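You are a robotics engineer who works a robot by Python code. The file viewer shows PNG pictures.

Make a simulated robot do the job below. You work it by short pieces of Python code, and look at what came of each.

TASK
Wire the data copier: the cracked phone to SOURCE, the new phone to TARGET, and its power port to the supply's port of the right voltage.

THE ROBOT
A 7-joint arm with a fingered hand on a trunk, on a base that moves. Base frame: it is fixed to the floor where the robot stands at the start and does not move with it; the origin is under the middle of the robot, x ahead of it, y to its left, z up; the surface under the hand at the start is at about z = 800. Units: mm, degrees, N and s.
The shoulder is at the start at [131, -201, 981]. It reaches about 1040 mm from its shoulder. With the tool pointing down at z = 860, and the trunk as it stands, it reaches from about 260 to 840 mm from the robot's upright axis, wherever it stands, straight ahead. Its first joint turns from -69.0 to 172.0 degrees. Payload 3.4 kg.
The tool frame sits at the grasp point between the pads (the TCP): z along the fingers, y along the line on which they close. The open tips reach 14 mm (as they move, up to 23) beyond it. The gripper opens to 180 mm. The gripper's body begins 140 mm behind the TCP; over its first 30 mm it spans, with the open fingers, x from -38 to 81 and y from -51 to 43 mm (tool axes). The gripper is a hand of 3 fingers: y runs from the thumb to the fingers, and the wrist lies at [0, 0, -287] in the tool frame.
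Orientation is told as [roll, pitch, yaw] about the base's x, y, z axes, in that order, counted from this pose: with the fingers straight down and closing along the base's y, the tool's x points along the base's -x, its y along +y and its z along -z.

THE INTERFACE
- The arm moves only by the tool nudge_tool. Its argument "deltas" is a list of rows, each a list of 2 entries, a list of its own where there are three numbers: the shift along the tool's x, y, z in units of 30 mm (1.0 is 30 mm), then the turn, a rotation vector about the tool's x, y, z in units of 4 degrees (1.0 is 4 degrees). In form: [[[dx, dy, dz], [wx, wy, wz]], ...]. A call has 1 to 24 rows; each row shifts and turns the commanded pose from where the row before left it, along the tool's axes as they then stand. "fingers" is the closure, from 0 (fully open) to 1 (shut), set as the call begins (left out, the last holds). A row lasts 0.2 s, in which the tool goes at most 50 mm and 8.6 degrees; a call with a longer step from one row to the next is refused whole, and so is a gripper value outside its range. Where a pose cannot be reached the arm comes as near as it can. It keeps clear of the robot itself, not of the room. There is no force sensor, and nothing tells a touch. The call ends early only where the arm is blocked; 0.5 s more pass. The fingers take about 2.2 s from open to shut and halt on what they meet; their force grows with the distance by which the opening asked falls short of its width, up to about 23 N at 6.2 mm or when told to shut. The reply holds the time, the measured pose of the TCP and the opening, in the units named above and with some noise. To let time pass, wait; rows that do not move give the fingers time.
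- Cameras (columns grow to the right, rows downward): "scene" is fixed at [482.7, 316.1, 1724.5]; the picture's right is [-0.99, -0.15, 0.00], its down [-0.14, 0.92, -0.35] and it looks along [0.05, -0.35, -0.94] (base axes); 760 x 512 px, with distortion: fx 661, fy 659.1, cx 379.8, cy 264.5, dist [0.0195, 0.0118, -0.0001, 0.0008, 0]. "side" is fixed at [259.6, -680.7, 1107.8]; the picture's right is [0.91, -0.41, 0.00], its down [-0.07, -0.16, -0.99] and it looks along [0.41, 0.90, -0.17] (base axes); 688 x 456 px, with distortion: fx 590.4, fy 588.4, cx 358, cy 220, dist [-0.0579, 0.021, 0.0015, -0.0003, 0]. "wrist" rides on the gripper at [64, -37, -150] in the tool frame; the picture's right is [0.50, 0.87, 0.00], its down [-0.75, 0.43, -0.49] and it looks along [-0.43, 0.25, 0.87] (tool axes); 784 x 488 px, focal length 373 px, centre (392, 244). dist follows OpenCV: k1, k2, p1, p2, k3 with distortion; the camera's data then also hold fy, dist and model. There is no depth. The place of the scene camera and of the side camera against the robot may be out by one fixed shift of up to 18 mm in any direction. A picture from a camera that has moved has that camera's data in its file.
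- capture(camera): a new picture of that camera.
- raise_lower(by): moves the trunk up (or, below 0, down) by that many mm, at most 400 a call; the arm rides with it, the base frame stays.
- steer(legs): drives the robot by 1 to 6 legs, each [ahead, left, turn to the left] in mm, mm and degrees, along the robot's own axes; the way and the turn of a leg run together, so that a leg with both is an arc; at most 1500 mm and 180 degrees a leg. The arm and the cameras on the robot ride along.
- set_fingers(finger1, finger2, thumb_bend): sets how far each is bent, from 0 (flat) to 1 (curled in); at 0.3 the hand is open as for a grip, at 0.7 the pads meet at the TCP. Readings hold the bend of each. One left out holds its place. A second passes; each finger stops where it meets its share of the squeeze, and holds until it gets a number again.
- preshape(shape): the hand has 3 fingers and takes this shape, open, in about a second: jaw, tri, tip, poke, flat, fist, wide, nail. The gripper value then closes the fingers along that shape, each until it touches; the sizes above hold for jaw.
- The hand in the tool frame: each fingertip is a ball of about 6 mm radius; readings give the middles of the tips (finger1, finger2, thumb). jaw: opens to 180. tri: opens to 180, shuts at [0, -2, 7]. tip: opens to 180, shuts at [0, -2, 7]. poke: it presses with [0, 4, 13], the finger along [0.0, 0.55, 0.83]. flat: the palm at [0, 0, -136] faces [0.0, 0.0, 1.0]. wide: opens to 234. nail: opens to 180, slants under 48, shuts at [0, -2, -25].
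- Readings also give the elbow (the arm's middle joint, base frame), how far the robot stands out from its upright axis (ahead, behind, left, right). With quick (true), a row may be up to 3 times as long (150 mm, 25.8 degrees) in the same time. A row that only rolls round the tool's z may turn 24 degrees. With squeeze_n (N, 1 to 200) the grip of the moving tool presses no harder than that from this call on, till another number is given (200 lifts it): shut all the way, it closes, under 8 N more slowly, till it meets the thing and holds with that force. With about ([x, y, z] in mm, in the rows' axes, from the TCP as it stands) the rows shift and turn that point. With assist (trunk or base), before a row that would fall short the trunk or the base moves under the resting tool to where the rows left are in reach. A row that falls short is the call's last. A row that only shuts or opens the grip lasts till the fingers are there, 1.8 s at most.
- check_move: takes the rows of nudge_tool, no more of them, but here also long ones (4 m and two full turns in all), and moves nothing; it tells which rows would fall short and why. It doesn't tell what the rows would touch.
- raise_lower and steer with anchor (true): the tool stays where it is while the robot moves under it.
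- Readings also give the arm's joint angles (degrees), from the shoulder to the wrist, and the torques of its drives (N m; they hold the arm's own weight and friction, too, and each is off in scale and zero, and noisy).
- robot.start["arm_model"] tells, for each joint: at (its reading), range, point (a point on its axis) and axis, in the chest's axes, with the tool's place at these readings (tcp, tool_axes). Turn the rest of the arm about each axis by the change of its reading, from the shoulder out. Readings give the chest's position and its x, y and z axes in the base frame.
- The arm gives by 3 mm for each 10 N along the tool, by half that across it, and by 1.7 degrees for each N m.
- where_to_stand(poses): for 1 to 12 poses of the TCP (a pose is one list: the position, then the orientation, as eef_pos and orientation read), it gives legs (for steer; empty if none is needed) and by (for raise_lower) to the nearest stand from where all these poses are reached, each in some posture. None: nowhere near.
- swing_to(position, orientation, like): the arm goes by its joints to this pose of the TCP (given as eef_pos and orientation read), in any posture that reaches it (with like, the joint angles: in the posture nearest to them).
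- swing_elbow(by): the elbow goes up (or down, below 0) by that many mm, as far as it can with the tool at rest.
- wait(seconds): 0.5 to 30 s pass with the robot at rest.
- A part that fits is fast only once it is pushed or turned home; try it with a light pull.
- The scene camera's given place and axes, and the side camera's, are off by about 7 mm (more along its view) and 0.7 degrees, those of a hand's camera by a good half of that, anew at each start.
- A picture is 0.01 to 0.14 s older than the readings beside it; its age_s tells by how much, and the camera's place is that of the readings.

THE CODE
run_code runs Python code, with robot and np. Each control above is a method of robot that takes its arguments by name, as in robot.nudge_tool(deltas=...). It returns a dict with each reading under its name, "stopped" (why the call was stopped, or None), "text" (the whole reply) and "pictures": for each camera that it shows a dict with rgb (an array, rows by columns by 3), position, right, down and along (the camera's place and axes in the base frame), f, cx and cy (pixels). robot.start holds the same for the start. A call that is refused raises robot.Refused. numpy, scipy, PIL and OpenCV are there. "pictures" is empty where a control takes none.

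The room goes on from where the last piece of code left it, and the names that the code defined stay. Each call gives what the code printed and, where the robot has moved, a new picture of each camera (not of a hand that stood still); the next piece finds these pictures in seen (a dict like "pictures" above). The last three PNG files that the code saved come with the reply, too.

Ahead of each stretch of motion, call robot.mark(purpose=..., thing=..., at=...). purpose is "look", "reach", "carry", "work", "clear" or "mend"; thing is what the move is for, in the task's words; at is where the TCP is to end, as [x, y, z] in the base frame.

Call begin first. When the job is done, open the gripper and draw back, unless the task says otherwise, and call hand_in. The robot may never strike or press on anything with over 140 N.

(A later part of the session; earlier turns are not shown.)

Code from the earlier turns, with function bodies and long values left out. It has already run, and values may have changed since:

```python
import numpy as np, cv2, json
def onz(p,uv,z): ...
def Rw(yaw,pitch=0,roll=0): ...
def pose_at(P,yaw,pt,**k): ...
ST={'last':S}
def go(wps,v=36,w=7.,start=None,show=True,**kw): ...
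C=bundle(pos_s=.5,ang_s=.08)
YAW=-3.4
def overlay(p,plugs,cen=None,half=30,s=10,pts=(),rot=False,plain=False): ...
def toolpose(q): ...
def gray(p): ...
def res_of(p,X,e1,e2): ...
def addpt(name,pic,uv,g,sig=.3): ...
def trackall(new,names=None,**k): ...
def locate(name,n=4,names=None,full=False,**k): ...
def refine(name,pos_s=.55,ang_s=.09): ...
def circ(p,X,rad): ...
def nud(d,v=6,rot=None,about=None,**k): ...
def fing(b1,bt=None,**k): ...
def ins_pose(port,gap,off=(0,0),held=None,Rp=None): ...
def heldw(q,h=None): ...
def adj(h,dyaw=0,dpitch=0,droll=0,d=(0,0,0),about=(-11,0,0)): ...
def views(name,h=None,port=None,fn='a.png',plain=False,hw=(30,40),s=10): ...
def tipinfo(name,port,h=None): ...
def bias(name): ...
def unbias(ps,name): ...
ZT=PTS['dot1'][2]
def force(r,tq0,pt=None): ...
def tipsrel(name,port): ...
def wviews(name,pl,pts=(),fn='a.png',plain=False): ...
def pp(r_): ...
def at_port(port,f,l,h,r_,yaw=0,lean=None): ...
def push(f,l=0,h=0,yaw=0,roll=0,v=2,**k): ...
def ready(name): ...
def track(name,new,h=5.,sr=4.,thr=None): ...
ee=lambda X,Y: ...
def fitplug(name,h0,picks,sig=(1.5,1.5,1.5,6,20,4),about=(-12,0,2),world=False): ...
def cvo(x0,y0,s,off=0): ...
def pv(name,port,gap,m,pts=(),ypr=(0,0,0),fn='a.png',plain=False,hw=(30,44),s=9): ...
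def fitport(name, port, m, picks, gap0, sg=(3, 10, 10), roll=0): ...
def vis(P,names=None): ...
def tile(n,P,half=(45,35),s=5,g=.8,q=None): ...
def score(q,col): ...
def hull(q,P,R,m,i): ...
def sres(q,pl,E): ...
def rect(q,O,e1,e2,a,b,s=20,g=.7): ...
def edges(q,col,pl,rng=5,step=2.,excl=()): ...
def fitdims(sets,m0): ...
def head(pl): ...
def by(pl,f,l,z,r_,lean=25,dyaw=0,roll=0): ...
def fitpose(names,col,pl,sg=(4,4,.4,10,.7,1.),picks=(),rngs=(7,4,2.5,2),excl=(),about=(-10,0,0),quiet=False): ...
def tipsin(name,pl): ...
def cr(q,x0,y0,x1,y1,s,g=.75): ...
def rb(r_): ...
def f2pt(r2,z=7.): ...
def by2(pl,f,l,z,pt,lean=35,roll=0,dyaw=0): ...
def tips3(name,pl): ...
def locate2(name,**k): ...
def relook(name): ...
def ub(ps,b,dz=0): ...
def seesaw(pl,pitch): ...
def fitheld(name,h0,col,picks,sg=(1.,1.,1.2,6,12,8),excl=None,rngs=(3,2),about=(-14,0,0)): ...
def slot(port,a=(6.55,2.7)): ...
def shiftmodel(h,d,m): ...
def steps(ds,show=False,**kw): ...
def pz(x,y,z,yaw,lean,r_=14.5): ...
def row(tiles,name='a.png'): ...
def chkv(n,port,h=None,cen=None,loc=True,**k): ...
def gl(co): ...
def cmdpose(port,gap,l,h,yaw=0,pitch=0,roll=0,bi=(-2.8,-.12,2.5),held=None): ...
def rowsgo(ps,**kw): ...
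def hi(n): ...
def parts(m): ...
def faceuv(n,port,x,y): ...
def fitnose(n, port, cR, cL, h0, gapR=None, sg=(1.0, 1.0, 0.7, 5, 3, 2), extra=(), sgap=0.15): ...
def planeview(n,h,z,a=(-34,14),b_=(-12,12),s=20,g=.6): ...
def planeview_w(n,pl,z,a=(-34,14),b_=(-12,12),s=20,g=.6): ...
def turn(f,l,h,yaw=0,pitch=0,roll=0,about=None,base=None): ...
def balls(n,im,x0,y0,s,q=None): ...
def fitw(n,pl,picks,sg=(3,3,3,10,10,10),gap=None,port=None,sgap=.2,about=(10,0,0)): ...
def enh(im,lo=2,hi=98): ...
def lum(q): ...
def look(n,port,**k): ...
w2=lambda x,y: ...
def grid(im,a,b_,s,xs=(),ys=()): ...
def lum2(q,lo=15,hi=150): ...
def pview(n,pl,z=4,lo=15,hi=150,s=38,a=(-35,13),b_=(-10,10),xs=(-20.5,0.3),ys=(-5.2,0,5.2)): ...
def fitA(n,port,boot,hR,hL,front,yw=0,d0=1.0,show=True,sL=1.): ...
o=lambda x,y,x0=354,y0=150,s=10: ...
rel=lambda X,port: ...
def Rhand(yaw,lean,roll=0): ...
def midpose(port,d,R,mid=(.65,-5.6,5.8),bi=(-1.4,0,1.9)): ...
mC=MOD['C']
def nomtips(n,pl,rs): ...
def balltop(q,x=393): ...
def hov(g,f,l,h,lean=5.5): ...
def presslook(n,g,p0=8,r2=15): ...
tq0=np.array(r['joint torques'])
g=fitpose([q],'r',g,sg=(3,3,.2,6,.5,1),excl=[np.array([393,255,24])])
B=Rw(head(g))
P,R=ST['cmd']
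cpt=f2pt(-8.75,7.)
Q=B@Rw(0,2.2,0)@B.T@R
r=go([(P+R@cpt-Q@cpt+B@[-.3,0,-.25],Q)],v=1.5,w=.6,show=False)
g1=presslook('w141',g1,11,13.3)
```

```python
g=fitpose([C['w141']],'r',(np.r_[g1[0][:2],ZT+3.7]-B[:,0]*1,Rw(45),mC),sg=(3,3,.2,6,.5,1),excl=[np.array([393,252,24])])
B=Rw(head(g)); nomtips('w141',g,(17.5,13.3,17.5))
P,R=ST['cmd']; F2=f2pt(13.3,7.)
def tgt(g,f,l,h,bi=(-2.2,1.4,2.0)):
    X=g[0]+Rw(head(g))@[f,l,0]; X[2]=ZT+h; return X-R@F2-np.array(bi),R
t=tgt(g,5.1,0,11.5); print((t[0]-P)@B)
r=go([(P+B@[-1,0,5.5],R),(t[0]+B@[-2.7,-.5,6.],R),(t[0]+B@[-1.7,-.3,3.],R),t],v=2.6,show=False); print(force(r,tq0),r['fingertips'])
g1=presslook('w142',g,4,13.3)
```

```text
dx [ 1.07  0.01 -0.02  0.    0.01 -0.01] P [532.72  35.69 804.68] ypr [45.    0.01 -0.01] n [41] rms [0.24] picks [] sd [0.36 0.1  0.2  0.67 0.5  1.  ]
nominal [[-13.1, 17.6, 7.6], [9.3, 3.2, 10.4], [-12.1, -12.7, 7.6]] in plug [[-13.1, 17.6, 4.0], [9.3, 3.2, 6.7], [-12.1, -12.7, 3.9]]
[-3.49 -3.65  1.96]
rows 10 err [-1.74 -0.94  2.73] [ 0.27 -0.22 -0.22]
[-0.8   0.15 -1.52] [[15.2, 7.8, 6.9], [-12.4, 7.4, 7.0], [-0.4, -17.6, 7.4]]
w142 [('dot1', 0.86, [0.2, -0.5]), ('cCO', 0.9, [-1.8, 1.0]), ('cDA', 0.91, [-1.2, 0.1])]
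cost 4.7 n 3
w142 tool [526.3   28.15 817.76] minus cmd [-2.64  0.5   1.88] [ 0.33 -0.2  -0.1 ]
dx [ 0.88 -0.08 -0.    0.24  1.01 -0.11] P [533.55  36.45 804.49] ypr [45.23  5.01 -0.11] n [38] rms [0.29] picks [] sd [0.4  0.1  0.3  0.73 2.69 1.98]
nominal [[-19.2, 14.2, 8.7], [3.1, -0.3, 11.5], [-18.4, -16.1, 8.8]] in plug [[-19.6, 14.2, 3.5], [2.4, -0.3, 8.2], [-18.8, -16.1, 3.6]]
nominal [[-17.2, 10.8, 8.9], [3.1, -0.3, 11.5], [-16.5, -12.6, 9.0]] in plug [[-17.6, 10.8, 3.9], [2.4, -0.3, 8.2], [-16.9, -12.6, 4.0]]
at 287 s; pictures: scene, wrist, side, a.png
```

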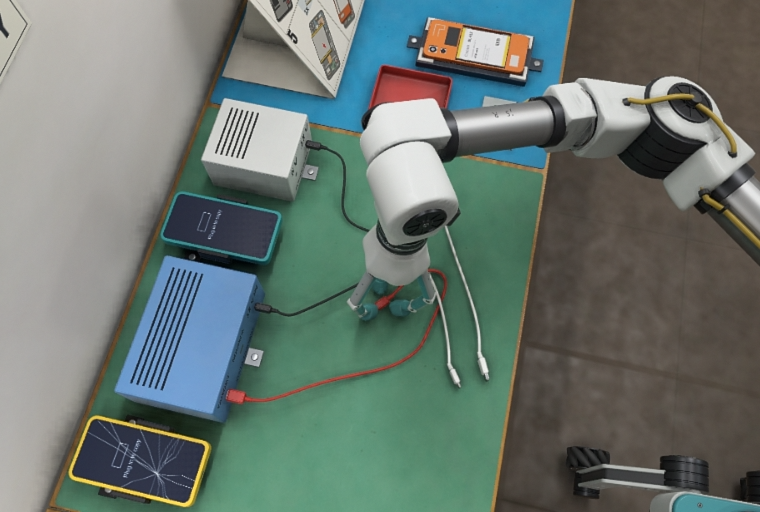

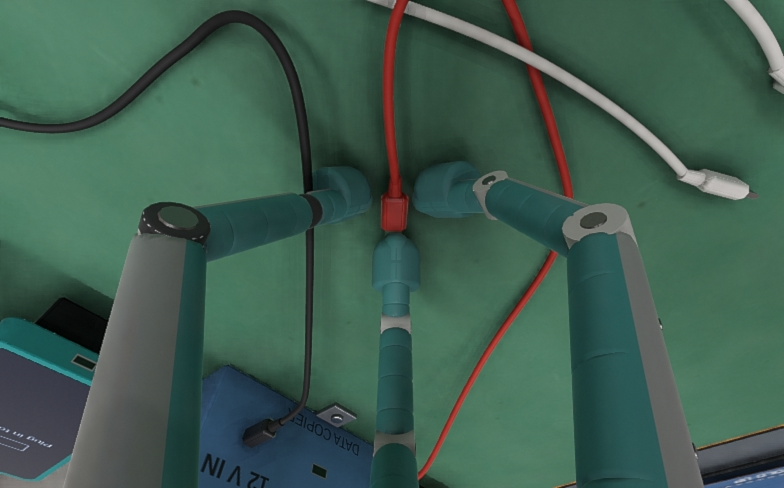

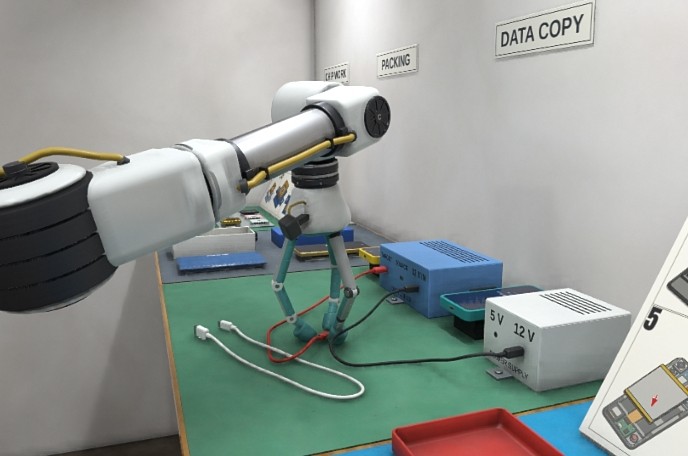

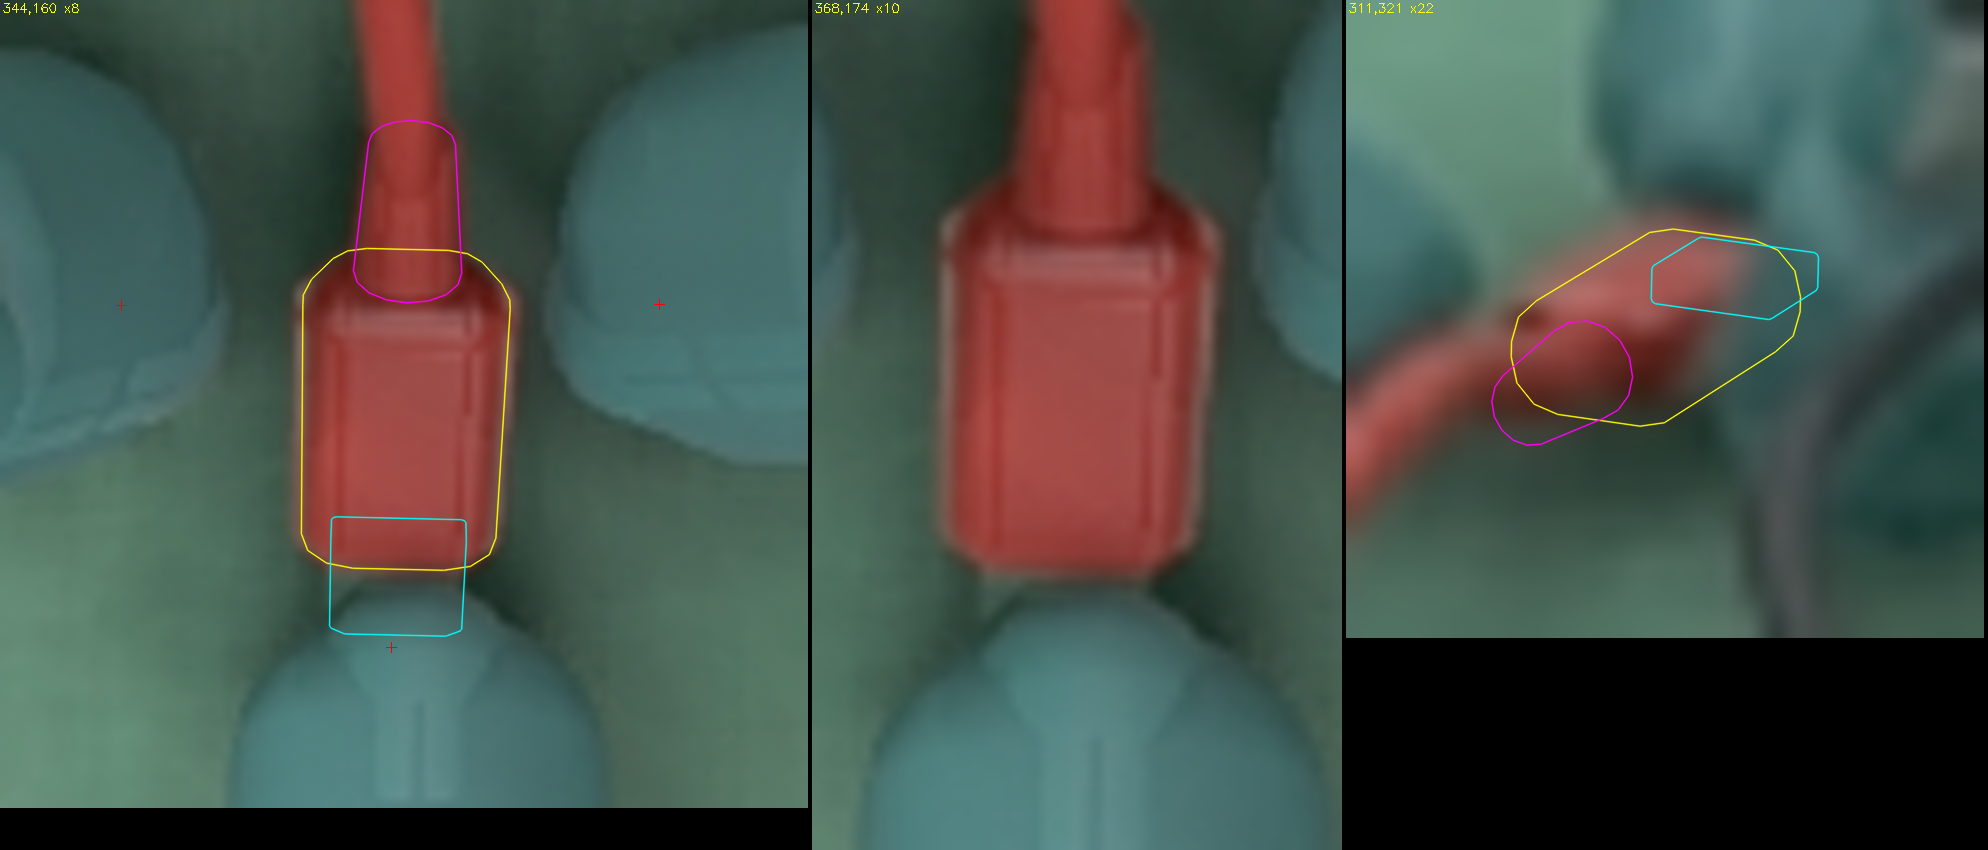

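```python
q=C['w142']
g1=fitpose([q],'r',seesaw(g,13),sg=(2,2,.3,6,.7,2),excl=[np.array([395,257,24])],rngs=(5,4,3,2)); nomtips('w142',g1,(13.5,15,13.5))
robot.mark(purpose='reach',thing='red data cable, small plug',at=ST['cmd'][0].round(0).tolist())
r=fing(0.684,0.681); print(force(r,tq0))
locate2('w143'); q=C['w143']; sq,cq=ready('w143')
T=nomtips('w143',g1,(10.4,15,11.1))
row([overlay(q,[g1],half=(50,50),s=8,pts=T,cen=(394,210)),overlay(q,[g1],half=(26,42),s=10,plain=True),overlay(sq,[g1],half=(14,14),s=22)])
```

```text
dx [-0.8  -0.08  0.01 -0.08 -0.12 -0.17] P [532.81  35.64 804.62] ypr [44.88 12.88 -0.18] n [36] rms [0.24] picks [] sd [0.43 0.1  0.3  0.84 0.7  1.97]
nominal [[-16.1, 10.8, 8.9], [5.8, -0.2, 11.7], [-15.3, -12.6, 9.0]] in plug [[-16.9, 10.7, 1.6], [3.9, -0.2, 9.2], [-16.1, -12.6, 1.8]]
bend [0.68, 0.66, 0.68] tips [[8.7, 5.9, 6.1], [0.4, -11.0, 7.2]] centres 18.86 tq [21.86, -2.11, 8.29, -0.5, 0.48, -0.22, 0.0] None
[ 0.21  0.58 -2.05]
w143 [('dot1', 0.94, [0.3, -0.3]), ('cCO', 0.9, [-0.2, -0.4]), ('cDA', 0.91, [0.5, -1.3])]
cost 4.1 n 3
w143 tool [525.49  27.61 817.85] minus cmd [-3.45 -0.03  1.97] [ 0.42 -0.16 -0.13]
nominal [[-15.4, 8.3, 9.2], [4.9, 0.0, 11.8], [-15.1, -10.3, 9.2]] in plug [[-16.3, 8.3, 2.1], [3.0, -0.0, 9.1], [-16.0, -10.3, 2.0]]
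at 288 s; pictures: scene, wrist, side, a.png
```

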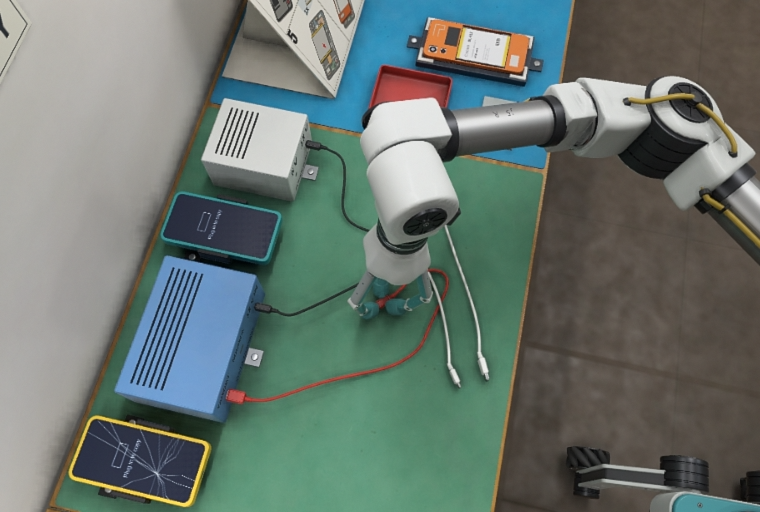

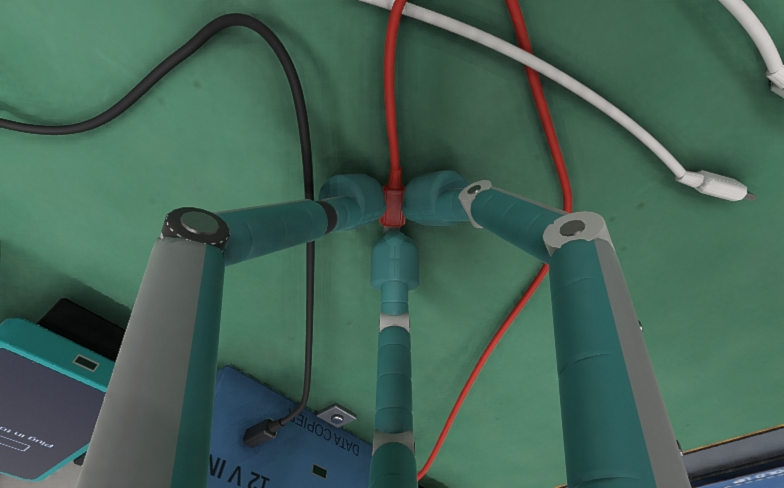

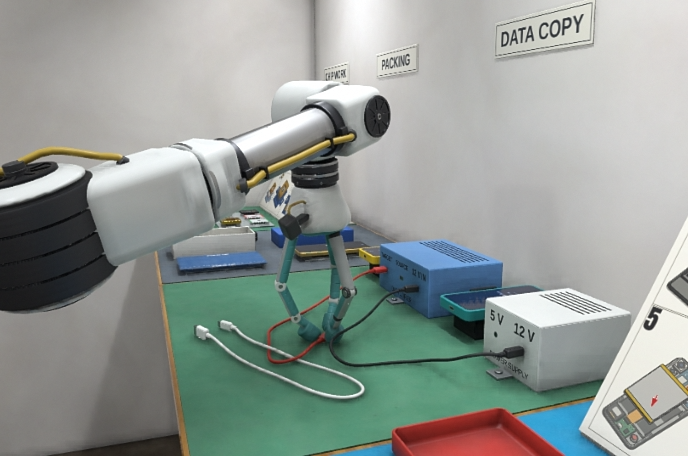

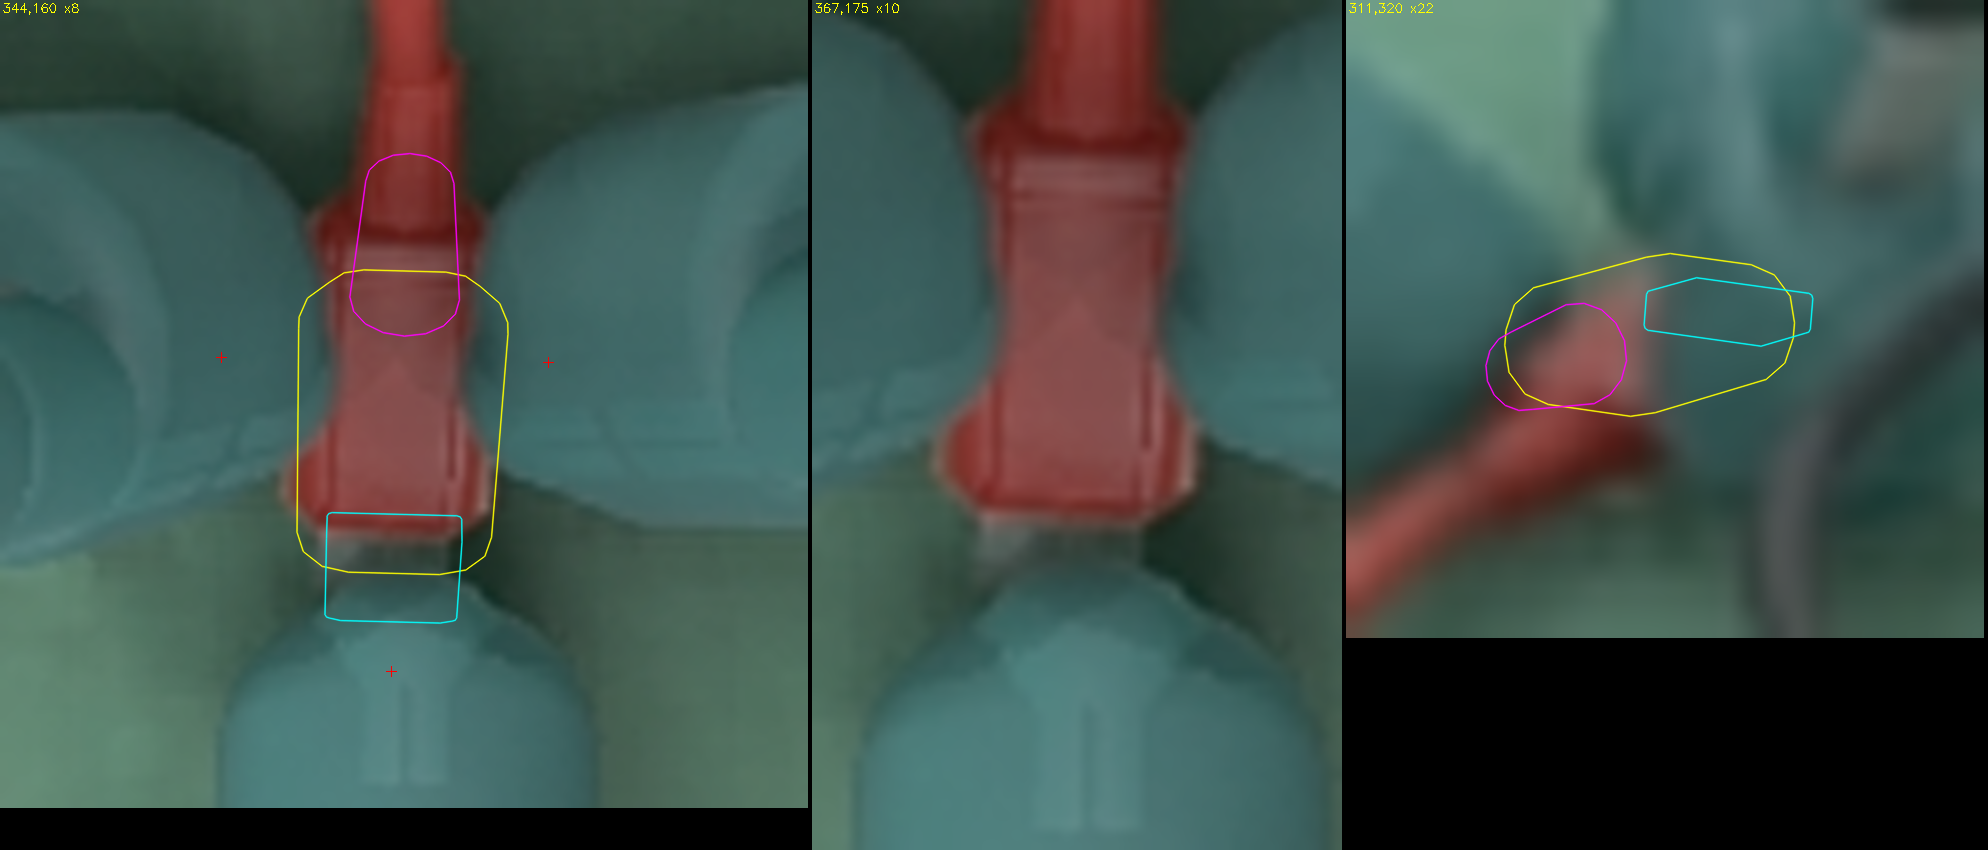

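```python
r=steps([tuple(Rw(YAW).T@B@[.1*i,0,-.55*i]) for i in (1,2,3,4,4,4,4)]); print(force(r,tq0),r['fingertips'])
locate2('w144'); q=C['w144']; sq,cq=ready('w144')
g=(np.r_[g1[0][:2],ZT+3.7]-B[:,0]*1.5,Rw(44),mC)
EXP=[np.array([393,256,24]),np.array([360,200,25]),np.array([428,200,25])]
g2=fitpose([q],'r',seesaw(g,4),sg=(3,2,.3,6,3,2),excl=EXP,rngs=(5,4,3,2))
T=nomtips('w144',g2,(10.4,15,11.1))
row([overlay(q,[g2],half=(50,50),s=8,pts=T,cen=(394,210)),overlay(q,[g2],half=(26,42),s=10,plain=True),overlay(sq,[g2],half=(14,14),s=22)])
```

```text
[-1.07  0.39 -4.46] [[10.2, 7.0, 8.0], [-12.3, 6.1, 7.1], [0.1, -11.3, 8.2]]
w144 [('dot1', 0.95, [-0.5, -0.3]), ('cCO', 0.91, [-0.6, -0.4]), ('cDA', 0.92, [0.1, -1.3])]
cost 3.9 n 3
w144 tool [526.75  28.95 816.53] minus cmd [-2.47  1.03  2.85] [ 0.51 -0.34 -0.16]
dx [-1.02 -0.36 -0.02 -0.06  0.4   0.05] P [531.46  33.78 804.59] ypr [43.95  4.4   0.05] n [15] rms [0.17] picks [] sd [0.39 0.17 0.3  1.3  2.69 1.96]
nominal [[-11.4, 8.6, 7.9], [9.0, 0.6, 10.5], [-10.9, -10.1, 7.9]] in plug [[-11.7, 8.6, 3.4], [8.5, 0.6, 7.6], [-11.2, -10.1, 3.5]]
at 290 s; pictures: scene, wrist, side, a.png
```

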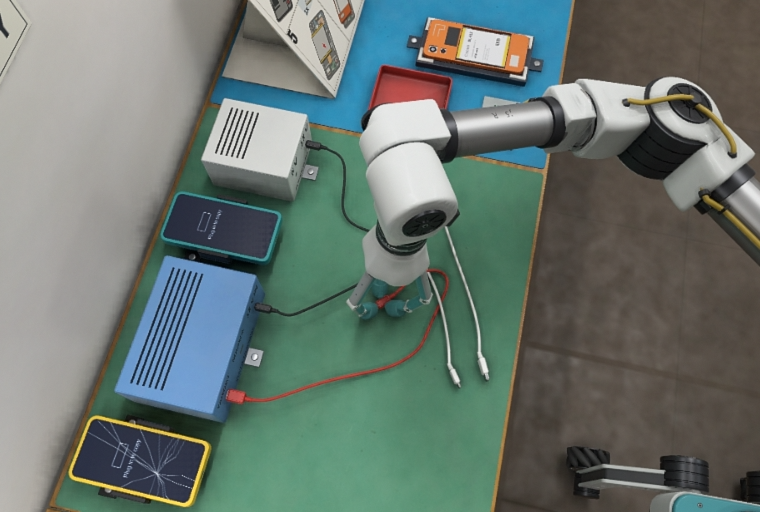

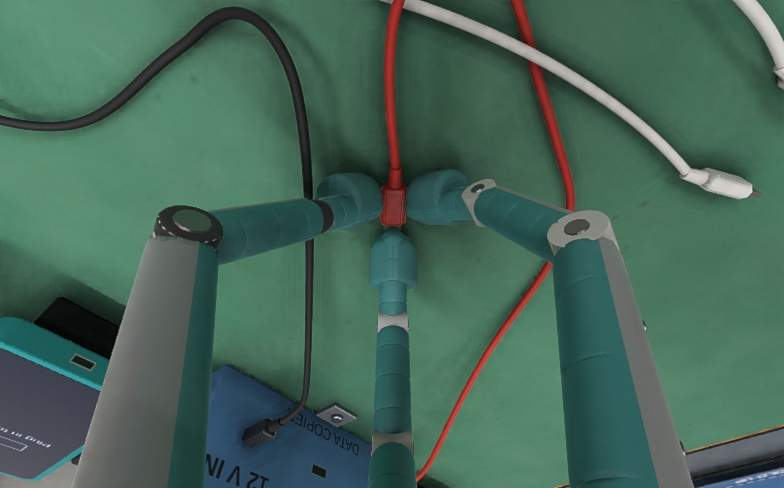

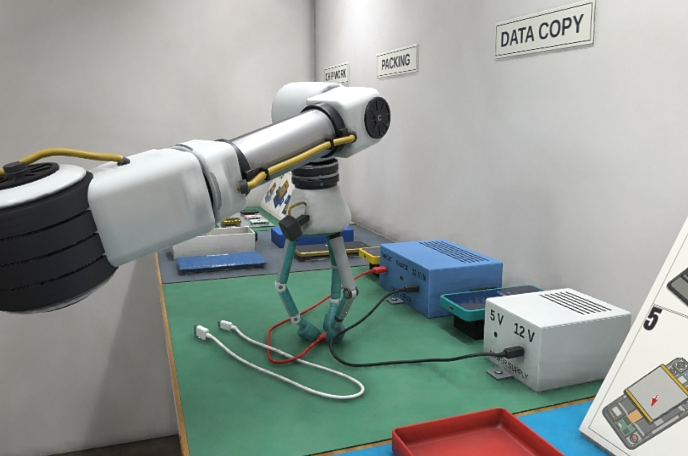

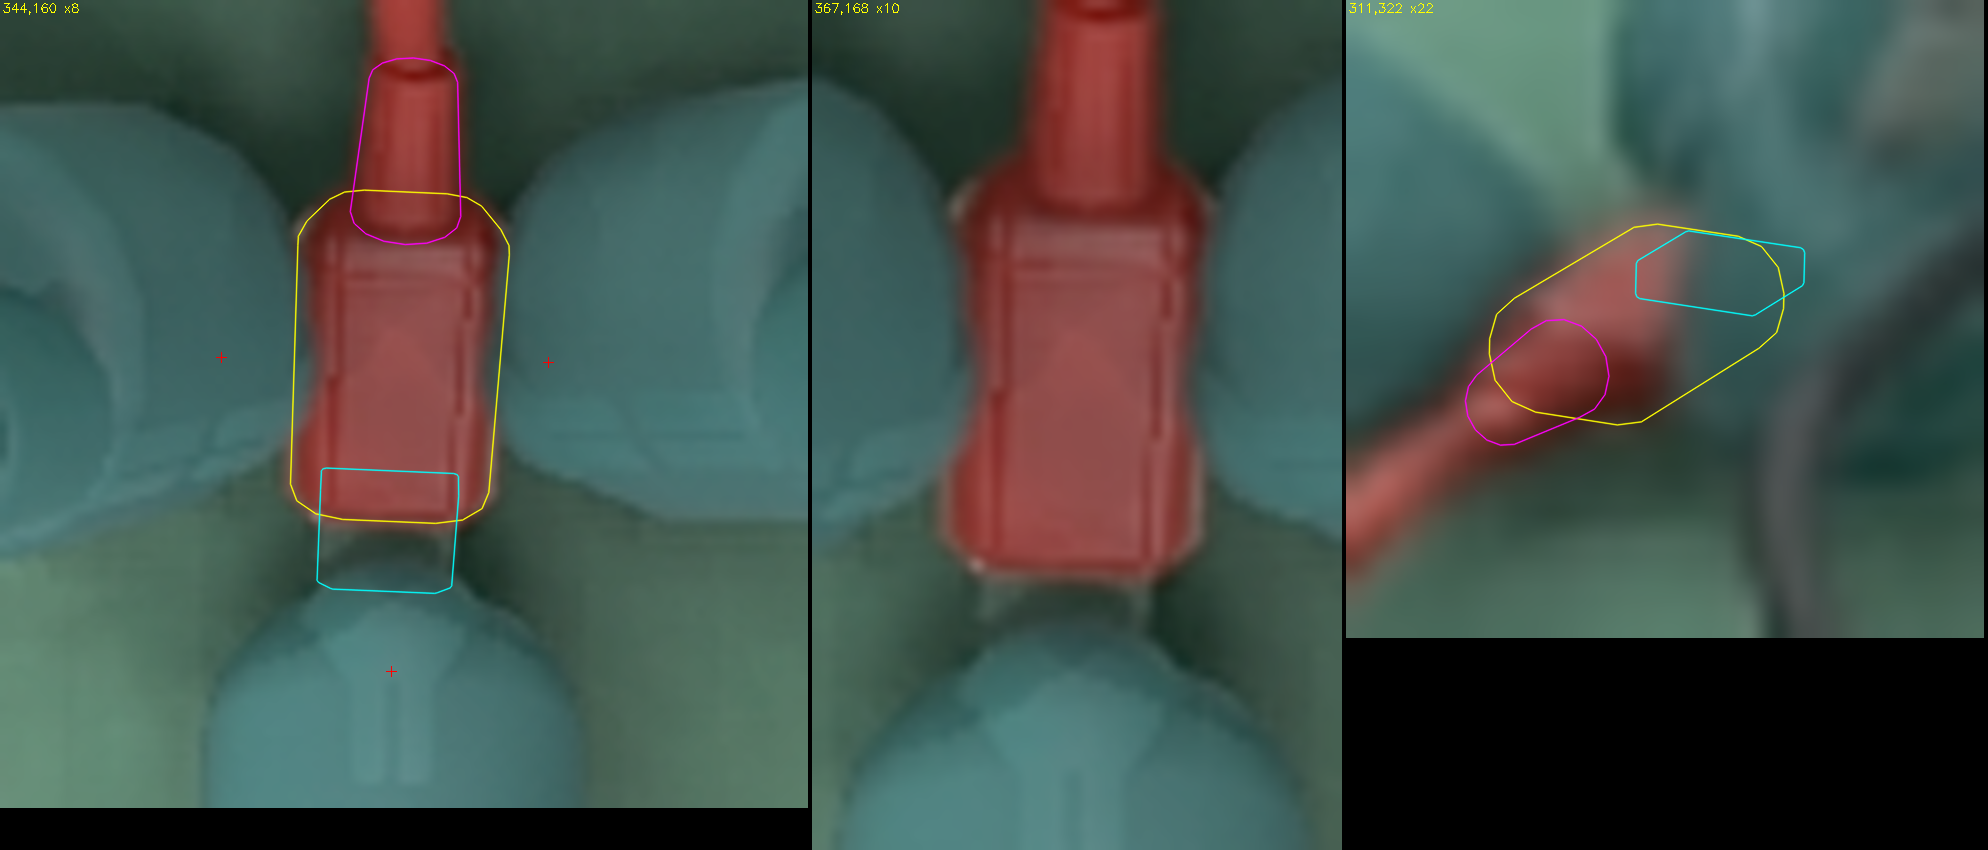

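```python
def darkline(n,rows_,x0,x1):
    im=C[n]['rgb'].astype(float).sum(2); out=[]
    for y in rows_:
        s=im[y-1:y+2,x0:x1].mean(0); bg=np.median(s); wgt=np.clip((bg-s)-(bg-s.min())*.5,0,None); out.append((x0+(wgt*np.arange(len(s))).sum()/wgt.sum(),y))
    return out
B=Rw(head(g2))
pts=[]
for n in ['w142','w144']:
    uv=darkline(n,[120,140,160,270,290,310,330],285,330)
    X=np.array([onz(C[n],u,ZT+2) for u in uv]); pts.append(X); print(((X-g2[0])@B)[:,:2].round(1).tolist())
q=C['w144']; y=140; s=q['rgb'][y-1:y+2,285:325].astype(float).sum(2).mean(0); print(s.round(0), np.linalg.norm(pts[1][1]-q['position'])/373)
r=robot.set_fingers(finger2=0.55); ST['last']=r; print(r['fingertips'],force(r,tq0))
locate2('w145'); q=C['w145']; sq,cq=ready('w145')
g3=fitpose([q],'r',g2,sg=(3,2,.3,6,3,2),excl=EXP[1:],rngs=(5,4,3,2))
T=nomtips('w145',g3,(12.5,45,12.5))
row([overlay(q,[g3],half=(50,50),s=8,pts=T,cen=(394,210)),overlay(q,[g3],half=(26,42),s=10,plain=True),overlay(sq,[g3],half=(14,14),s=22)])
```

```text
[[-46.3, -39.5], [-37.8, -39.0], [-28.6, -39.3], [35.6, -43.5], [50.6, -44.9], [67.0, -46.4], [85.1, -48.4]]
[[-45.9, -38.9], [-37.4, -38.4], [-28.3, -38.9], [35.5, -43.2], [50.5, -44.5], [66.9, -46.1], [84.9, -48.1]]
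[263. 258. 257. 254. 253. 251. 246. 242. 240. 237. 231. 223. 230. 237. 132.  86. 105. 127. 136. 138. 118.  94.  76.  59. 109. 205. 190. 182. 185. 186. 182.
 178. 176. 172. 170. 167. 165. 162. 165. 165.] 0.44944169921536314
[[11.2, 7.9, 7.0], [-33.0, 19.7, 8.4], [-0.3, -11.5, 8.8]] [-1.68  1.6  -2.84]
w145 [('dot1', 0.94, [-0.3, -0.1]), ('cCO', 0.89, [-0.3, 0.2]), ('cDA', 0.92, [0.4, -0.6])]
cost 2.9 n 3
w145 tool [526.67  27.88 815.67] minus cmd [-2.55 -0.05  1.99] [ 0.38 -0.26 -0.17]
dx [-0.59 -0.06 -0.01 -0.01 -0.23 -0.04] P [531.08  33.33 804.61] ypr [43.94  4.17  0.01] n [15] rms [0.28] picks [] sd [0.47 0.18 0.3  1.26 2.49 1.99]
nominal [[-12.8, 9.7, 6.9], [38.5, 1.4, 13.4], [-11.7, -12.0, 7.0]] in plug [[-13.0, 9.7, 2.3], [37.7, 1.4, 12.6], [-11.9, -12.0, 2.5]]
at 292 s; pictures: scene, wrist, side, a.png
```

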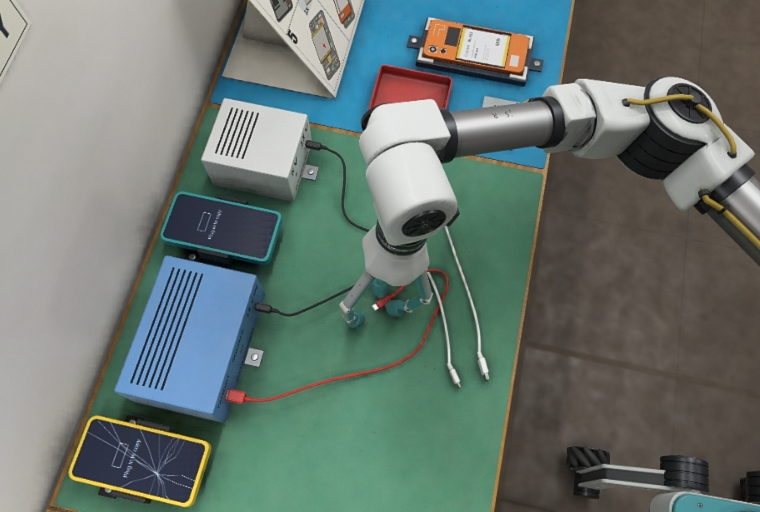

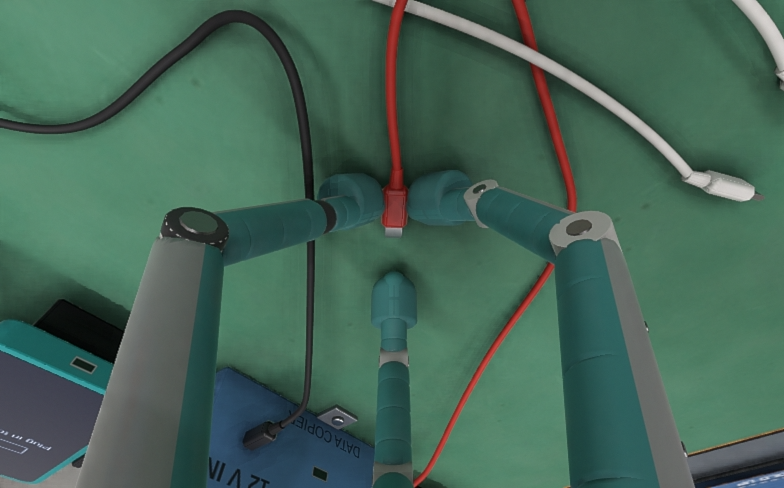

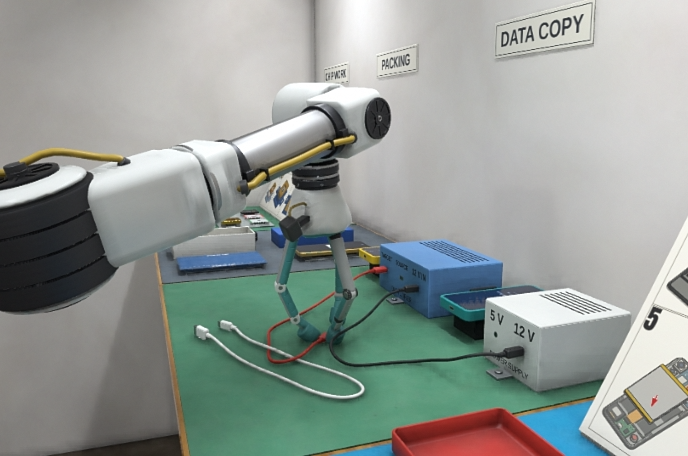

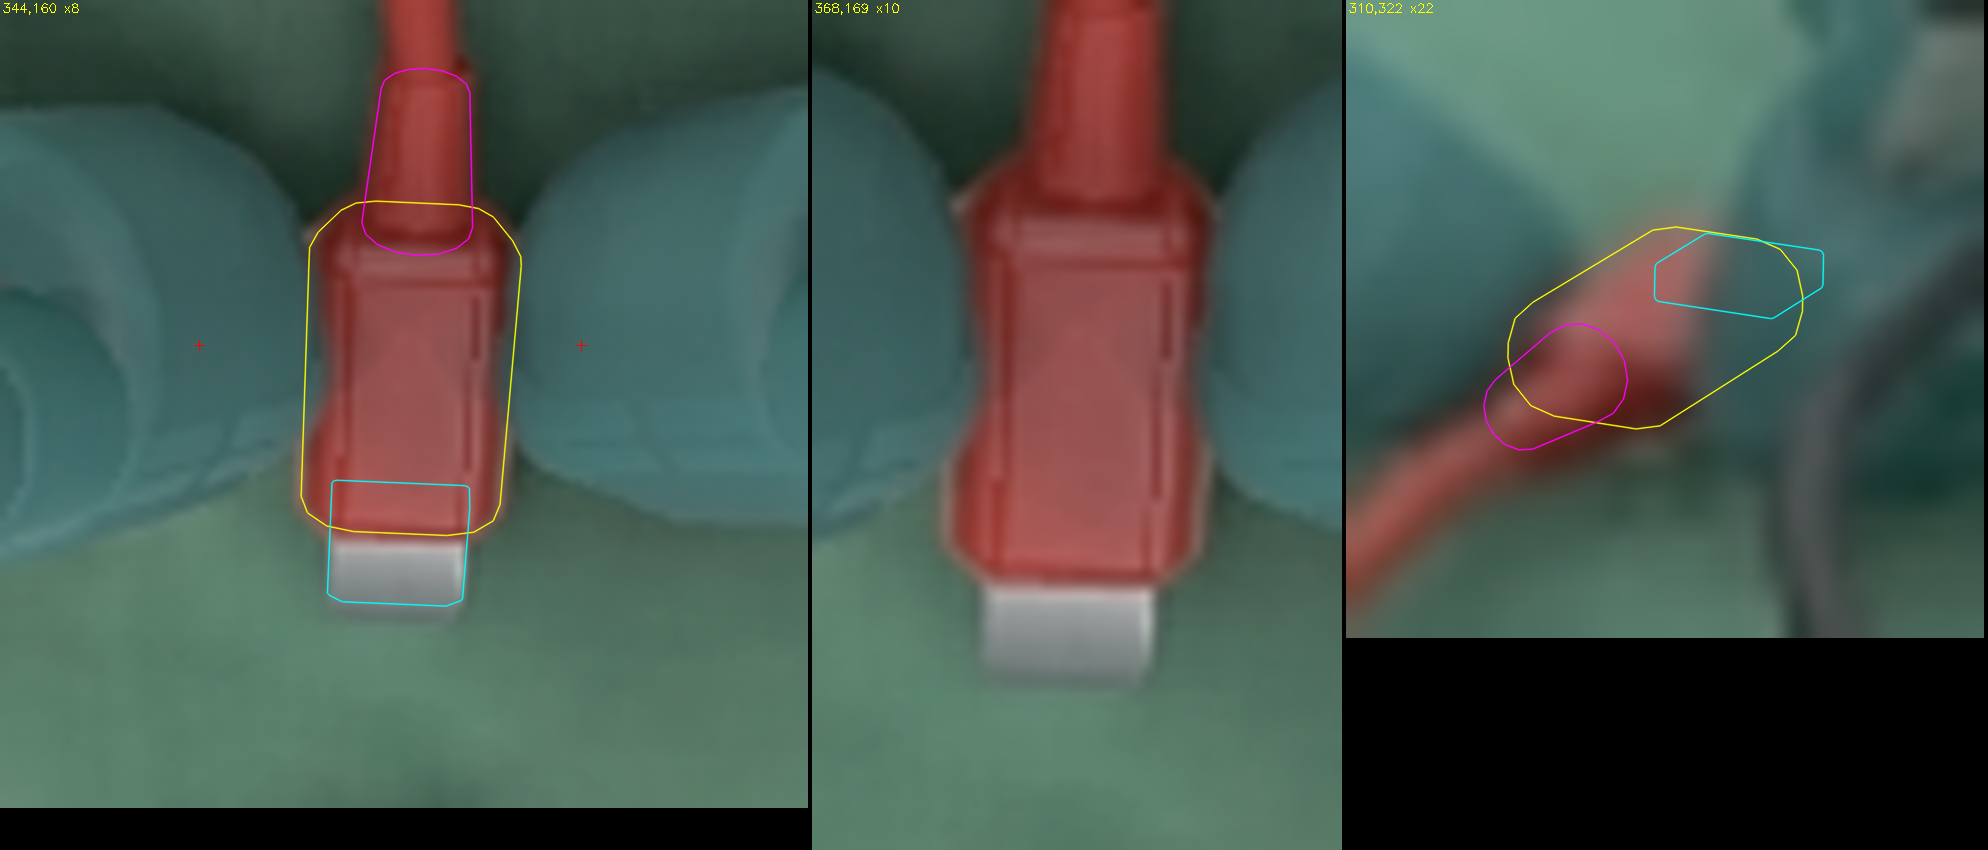

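```python
B=Rw(head(g3)); P,R=ST['cmd']; Q=Rw(-2)@R
Pw,Rw_=toolpose(C['w145']); HELD=(Rw_.T@(g3[0]-Pw),Rw_.T@g3[1],mC)
robot.mark(purpose='carry',thing='red data cable, small plug: seat it in the pinch on the black cable',at=(P+B@[0,-40,0]).round(0).tolist())
r=go([(P+B@[0,-2,9],R),(P+B@[0,-40.3,8.5],Q)],v=9,show=False); print(r['fingertips']); tq0=np.array(r['joint torques'])
locate2('w146'); q=C['w146']; sq,cq=ready('w146')
g4=heldw(q); T=nomtips('w146',g4,(12.5,45,12.5))
row([overlay(q,[g4],half=(50,60),s=7,pts=T,cen=(394,210)),overlay(q,[g4],half=(26,42),s=10,plain=True),overlay(sq,[g4],half=(18,18),s=18)])
```

```text
rows 8 err [-1.08 -0.81 -1.87] [ 0.19  0.06 -0.02]
[[8.4, 6.2, 7.7], [-33.5, 19.4, 7.7], [-0.4, -11.0, 7.1]]
w146 [('dot1', 0.95, [1.0, -0.7]), ('dot2', 0.9, [0.9, -0.8]), ('dot4', 0.95, [0.5, -0.3])]
cost 3.3 n 3
w146 tool [554.58  -1.82 821.39] minus cmd [-2.61 -0.73 -0.78] [ 0.26  0.13 -0.04]
nominal [[-12.8, 9.6, 12.7], [38.6, 1.4, 18.8], [-11.7, -12.0, 12.7]] in plug [[-13.0, 9.7, 2.3], [37.7, 1.4, 12.6], [-11.9, -12.0, 2.5]]
at 294 s; pictures: scene, wrist, side, a.png
```

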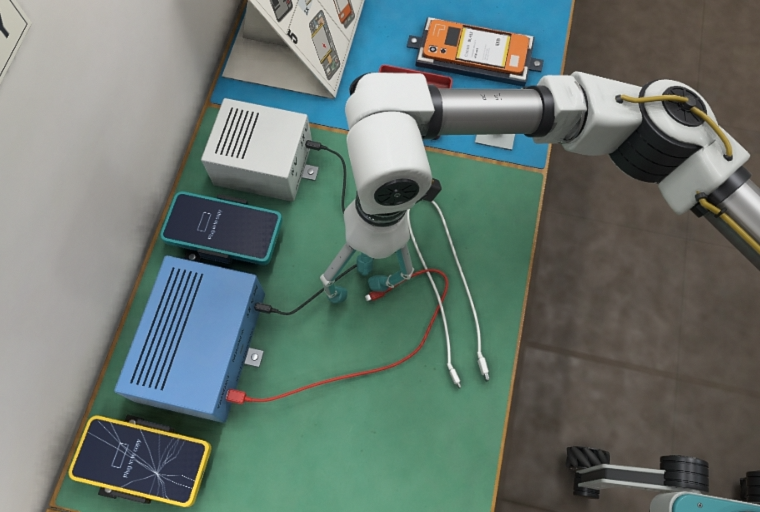

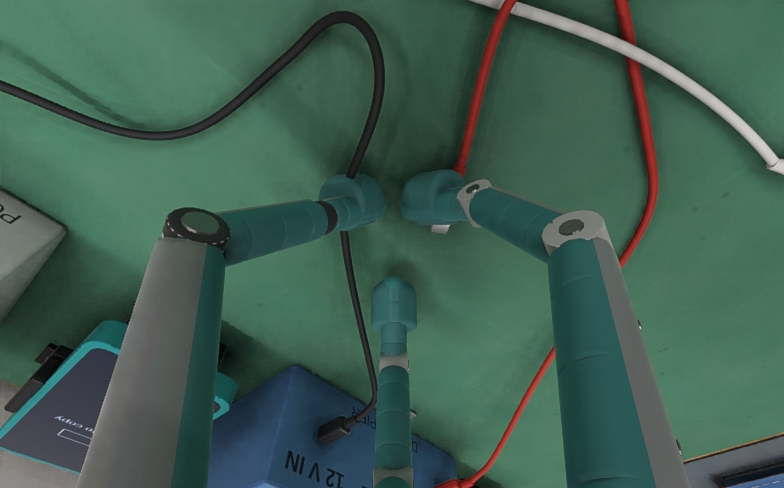

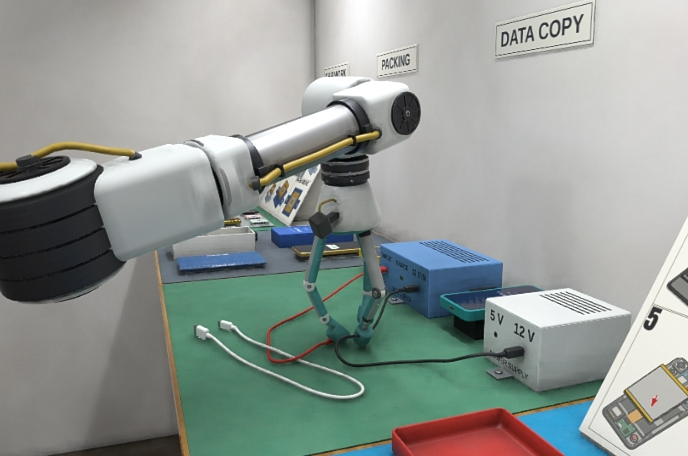

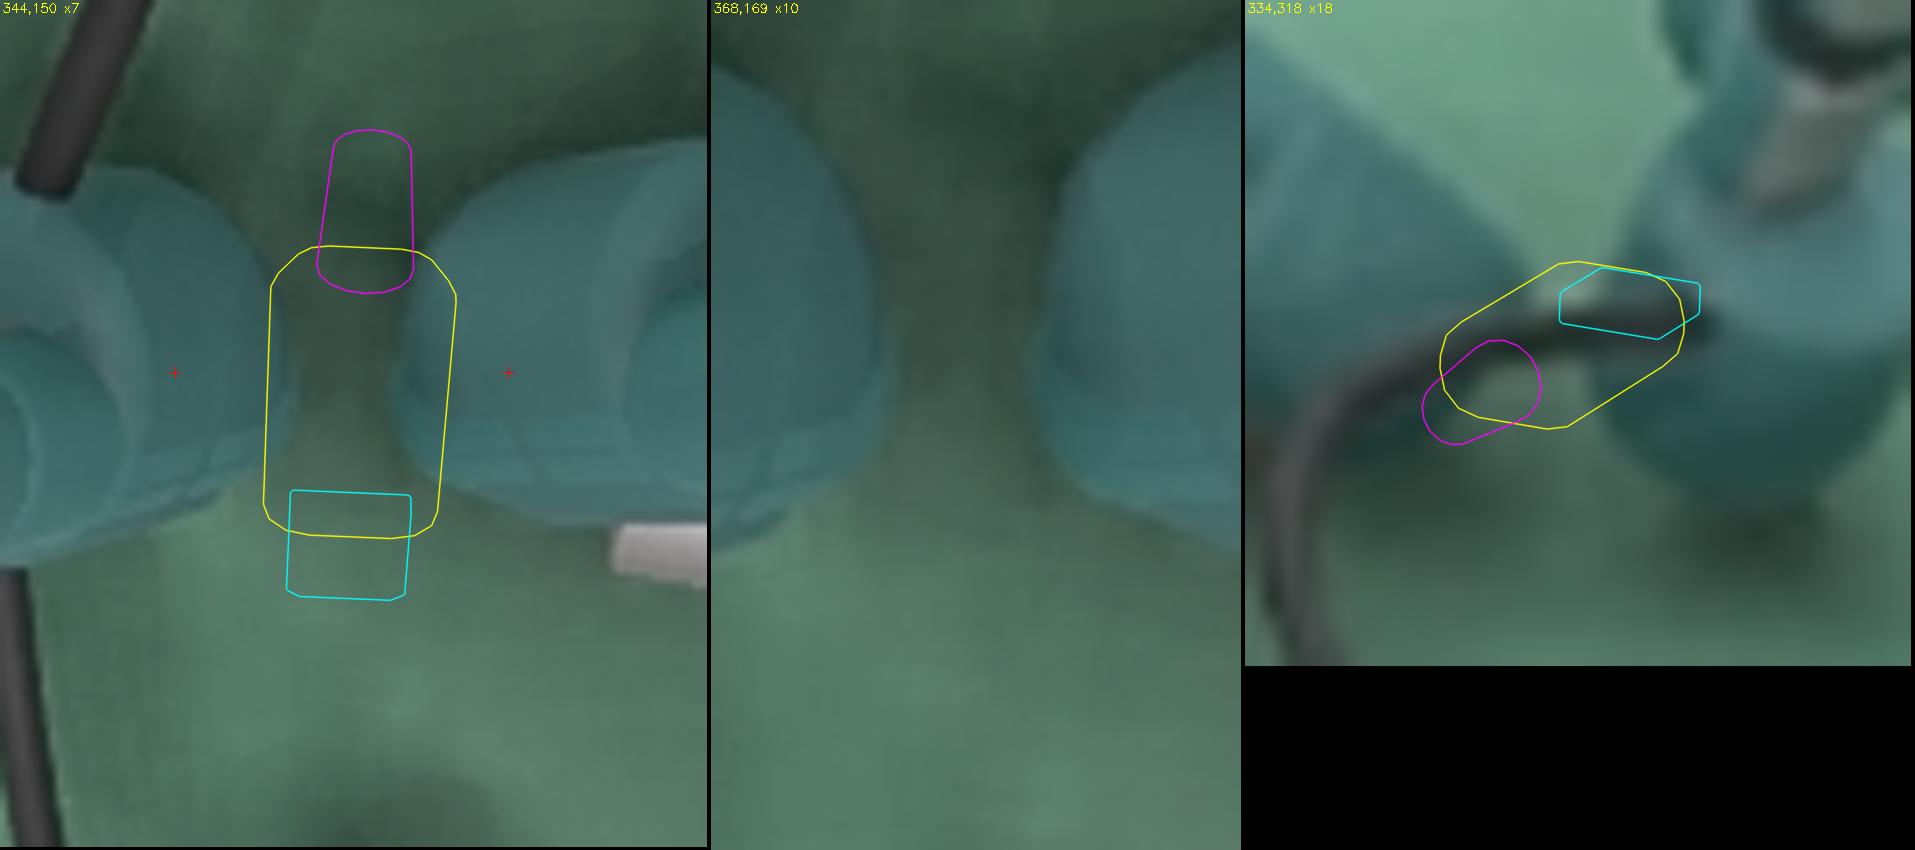

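```python
sq,cq=ready('w146')
X=onz(cq,(372,296.5),ZT+5); X2=onz(cq,(383,291.5),ZT+5); print(X,X2)
hd=np.degrees(np.arctan2(*(X-X2)[1::-1])); print(hd)
a=pose_at(np.r_[X[:2],ZT+55]-Rw(hd)[:,0]*9,hd,np.array([0,0,7.]),lean=0)
P,R=ST['cmd']
robot.mark(purpose='mend',thing='red data cable, small plug: take it with the nails',at=a[0].round(0).tolist())
r=go([(P+B@[0,3,14],R),a],v=12,w=3,show=False)
r=robot.preshape(shape='nail'); ST['last']=r; print(r['text'])
locate2('w147'); q=C['w147']; sq,cq=ready('w147')
```

```text
[541.75  22.96 806.  ] [527.41  12.82 806.  ]
35.26729862945183
rows 8 err [-1.8   0.63  1.1 ] [ 0.28  0.23 -0.07]
clock: 297.2
eef_pos: [532.7, 18.5, 864.2]
orientation: [0.4, 0.2, 5.1]
grip_width: 179.0
shape: nail
bend: [0.31, 0.3, 0.3]
fingertips: [[81.8, 48.0, 6.6], [-83.4, 49.1, 7.4], [0.0, -95.3, 8.2]]
joint angles: [123.0, 41.5, -80.7, 64.8, -89.5, 108.3, 108.8]
joint torques: [24.57, -2.07, 8.49, -0.59, 0.62, 0.06, -0.07]
elbow: [233.6, -147.7, 1042.1]
trunk travel left (down, up): [-94.0, 448.0]
robot x, y, heading: [-201.9, 285.7, -0.1]
stands out: [821.0, 273.0, 260.0, 510.0]
chest position: [-81.3, 280.9, 985.7]
chest axes: [[0.9245, 0.0017, -0.3812], [0.0, 1.0, 0.0046], [0.3812, -0.0043, 0.9245]]
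w147 [('cV', 0.98, [0.0, 0.3]), ('c12', 0.96, [-0.0, 0.2]), ('cER', 0.9, [-0.1, 0.3]), ('cDA', 0.9, [-0.2, 0.5])]
cost 0.3 n 4
w147 tool [532.54  18.29 863.89] minus cmd [-1.86  0.52  0.89] [ 0.34  0.25 -0.08]
at 297 s; pictures: scene, wrist, side
```

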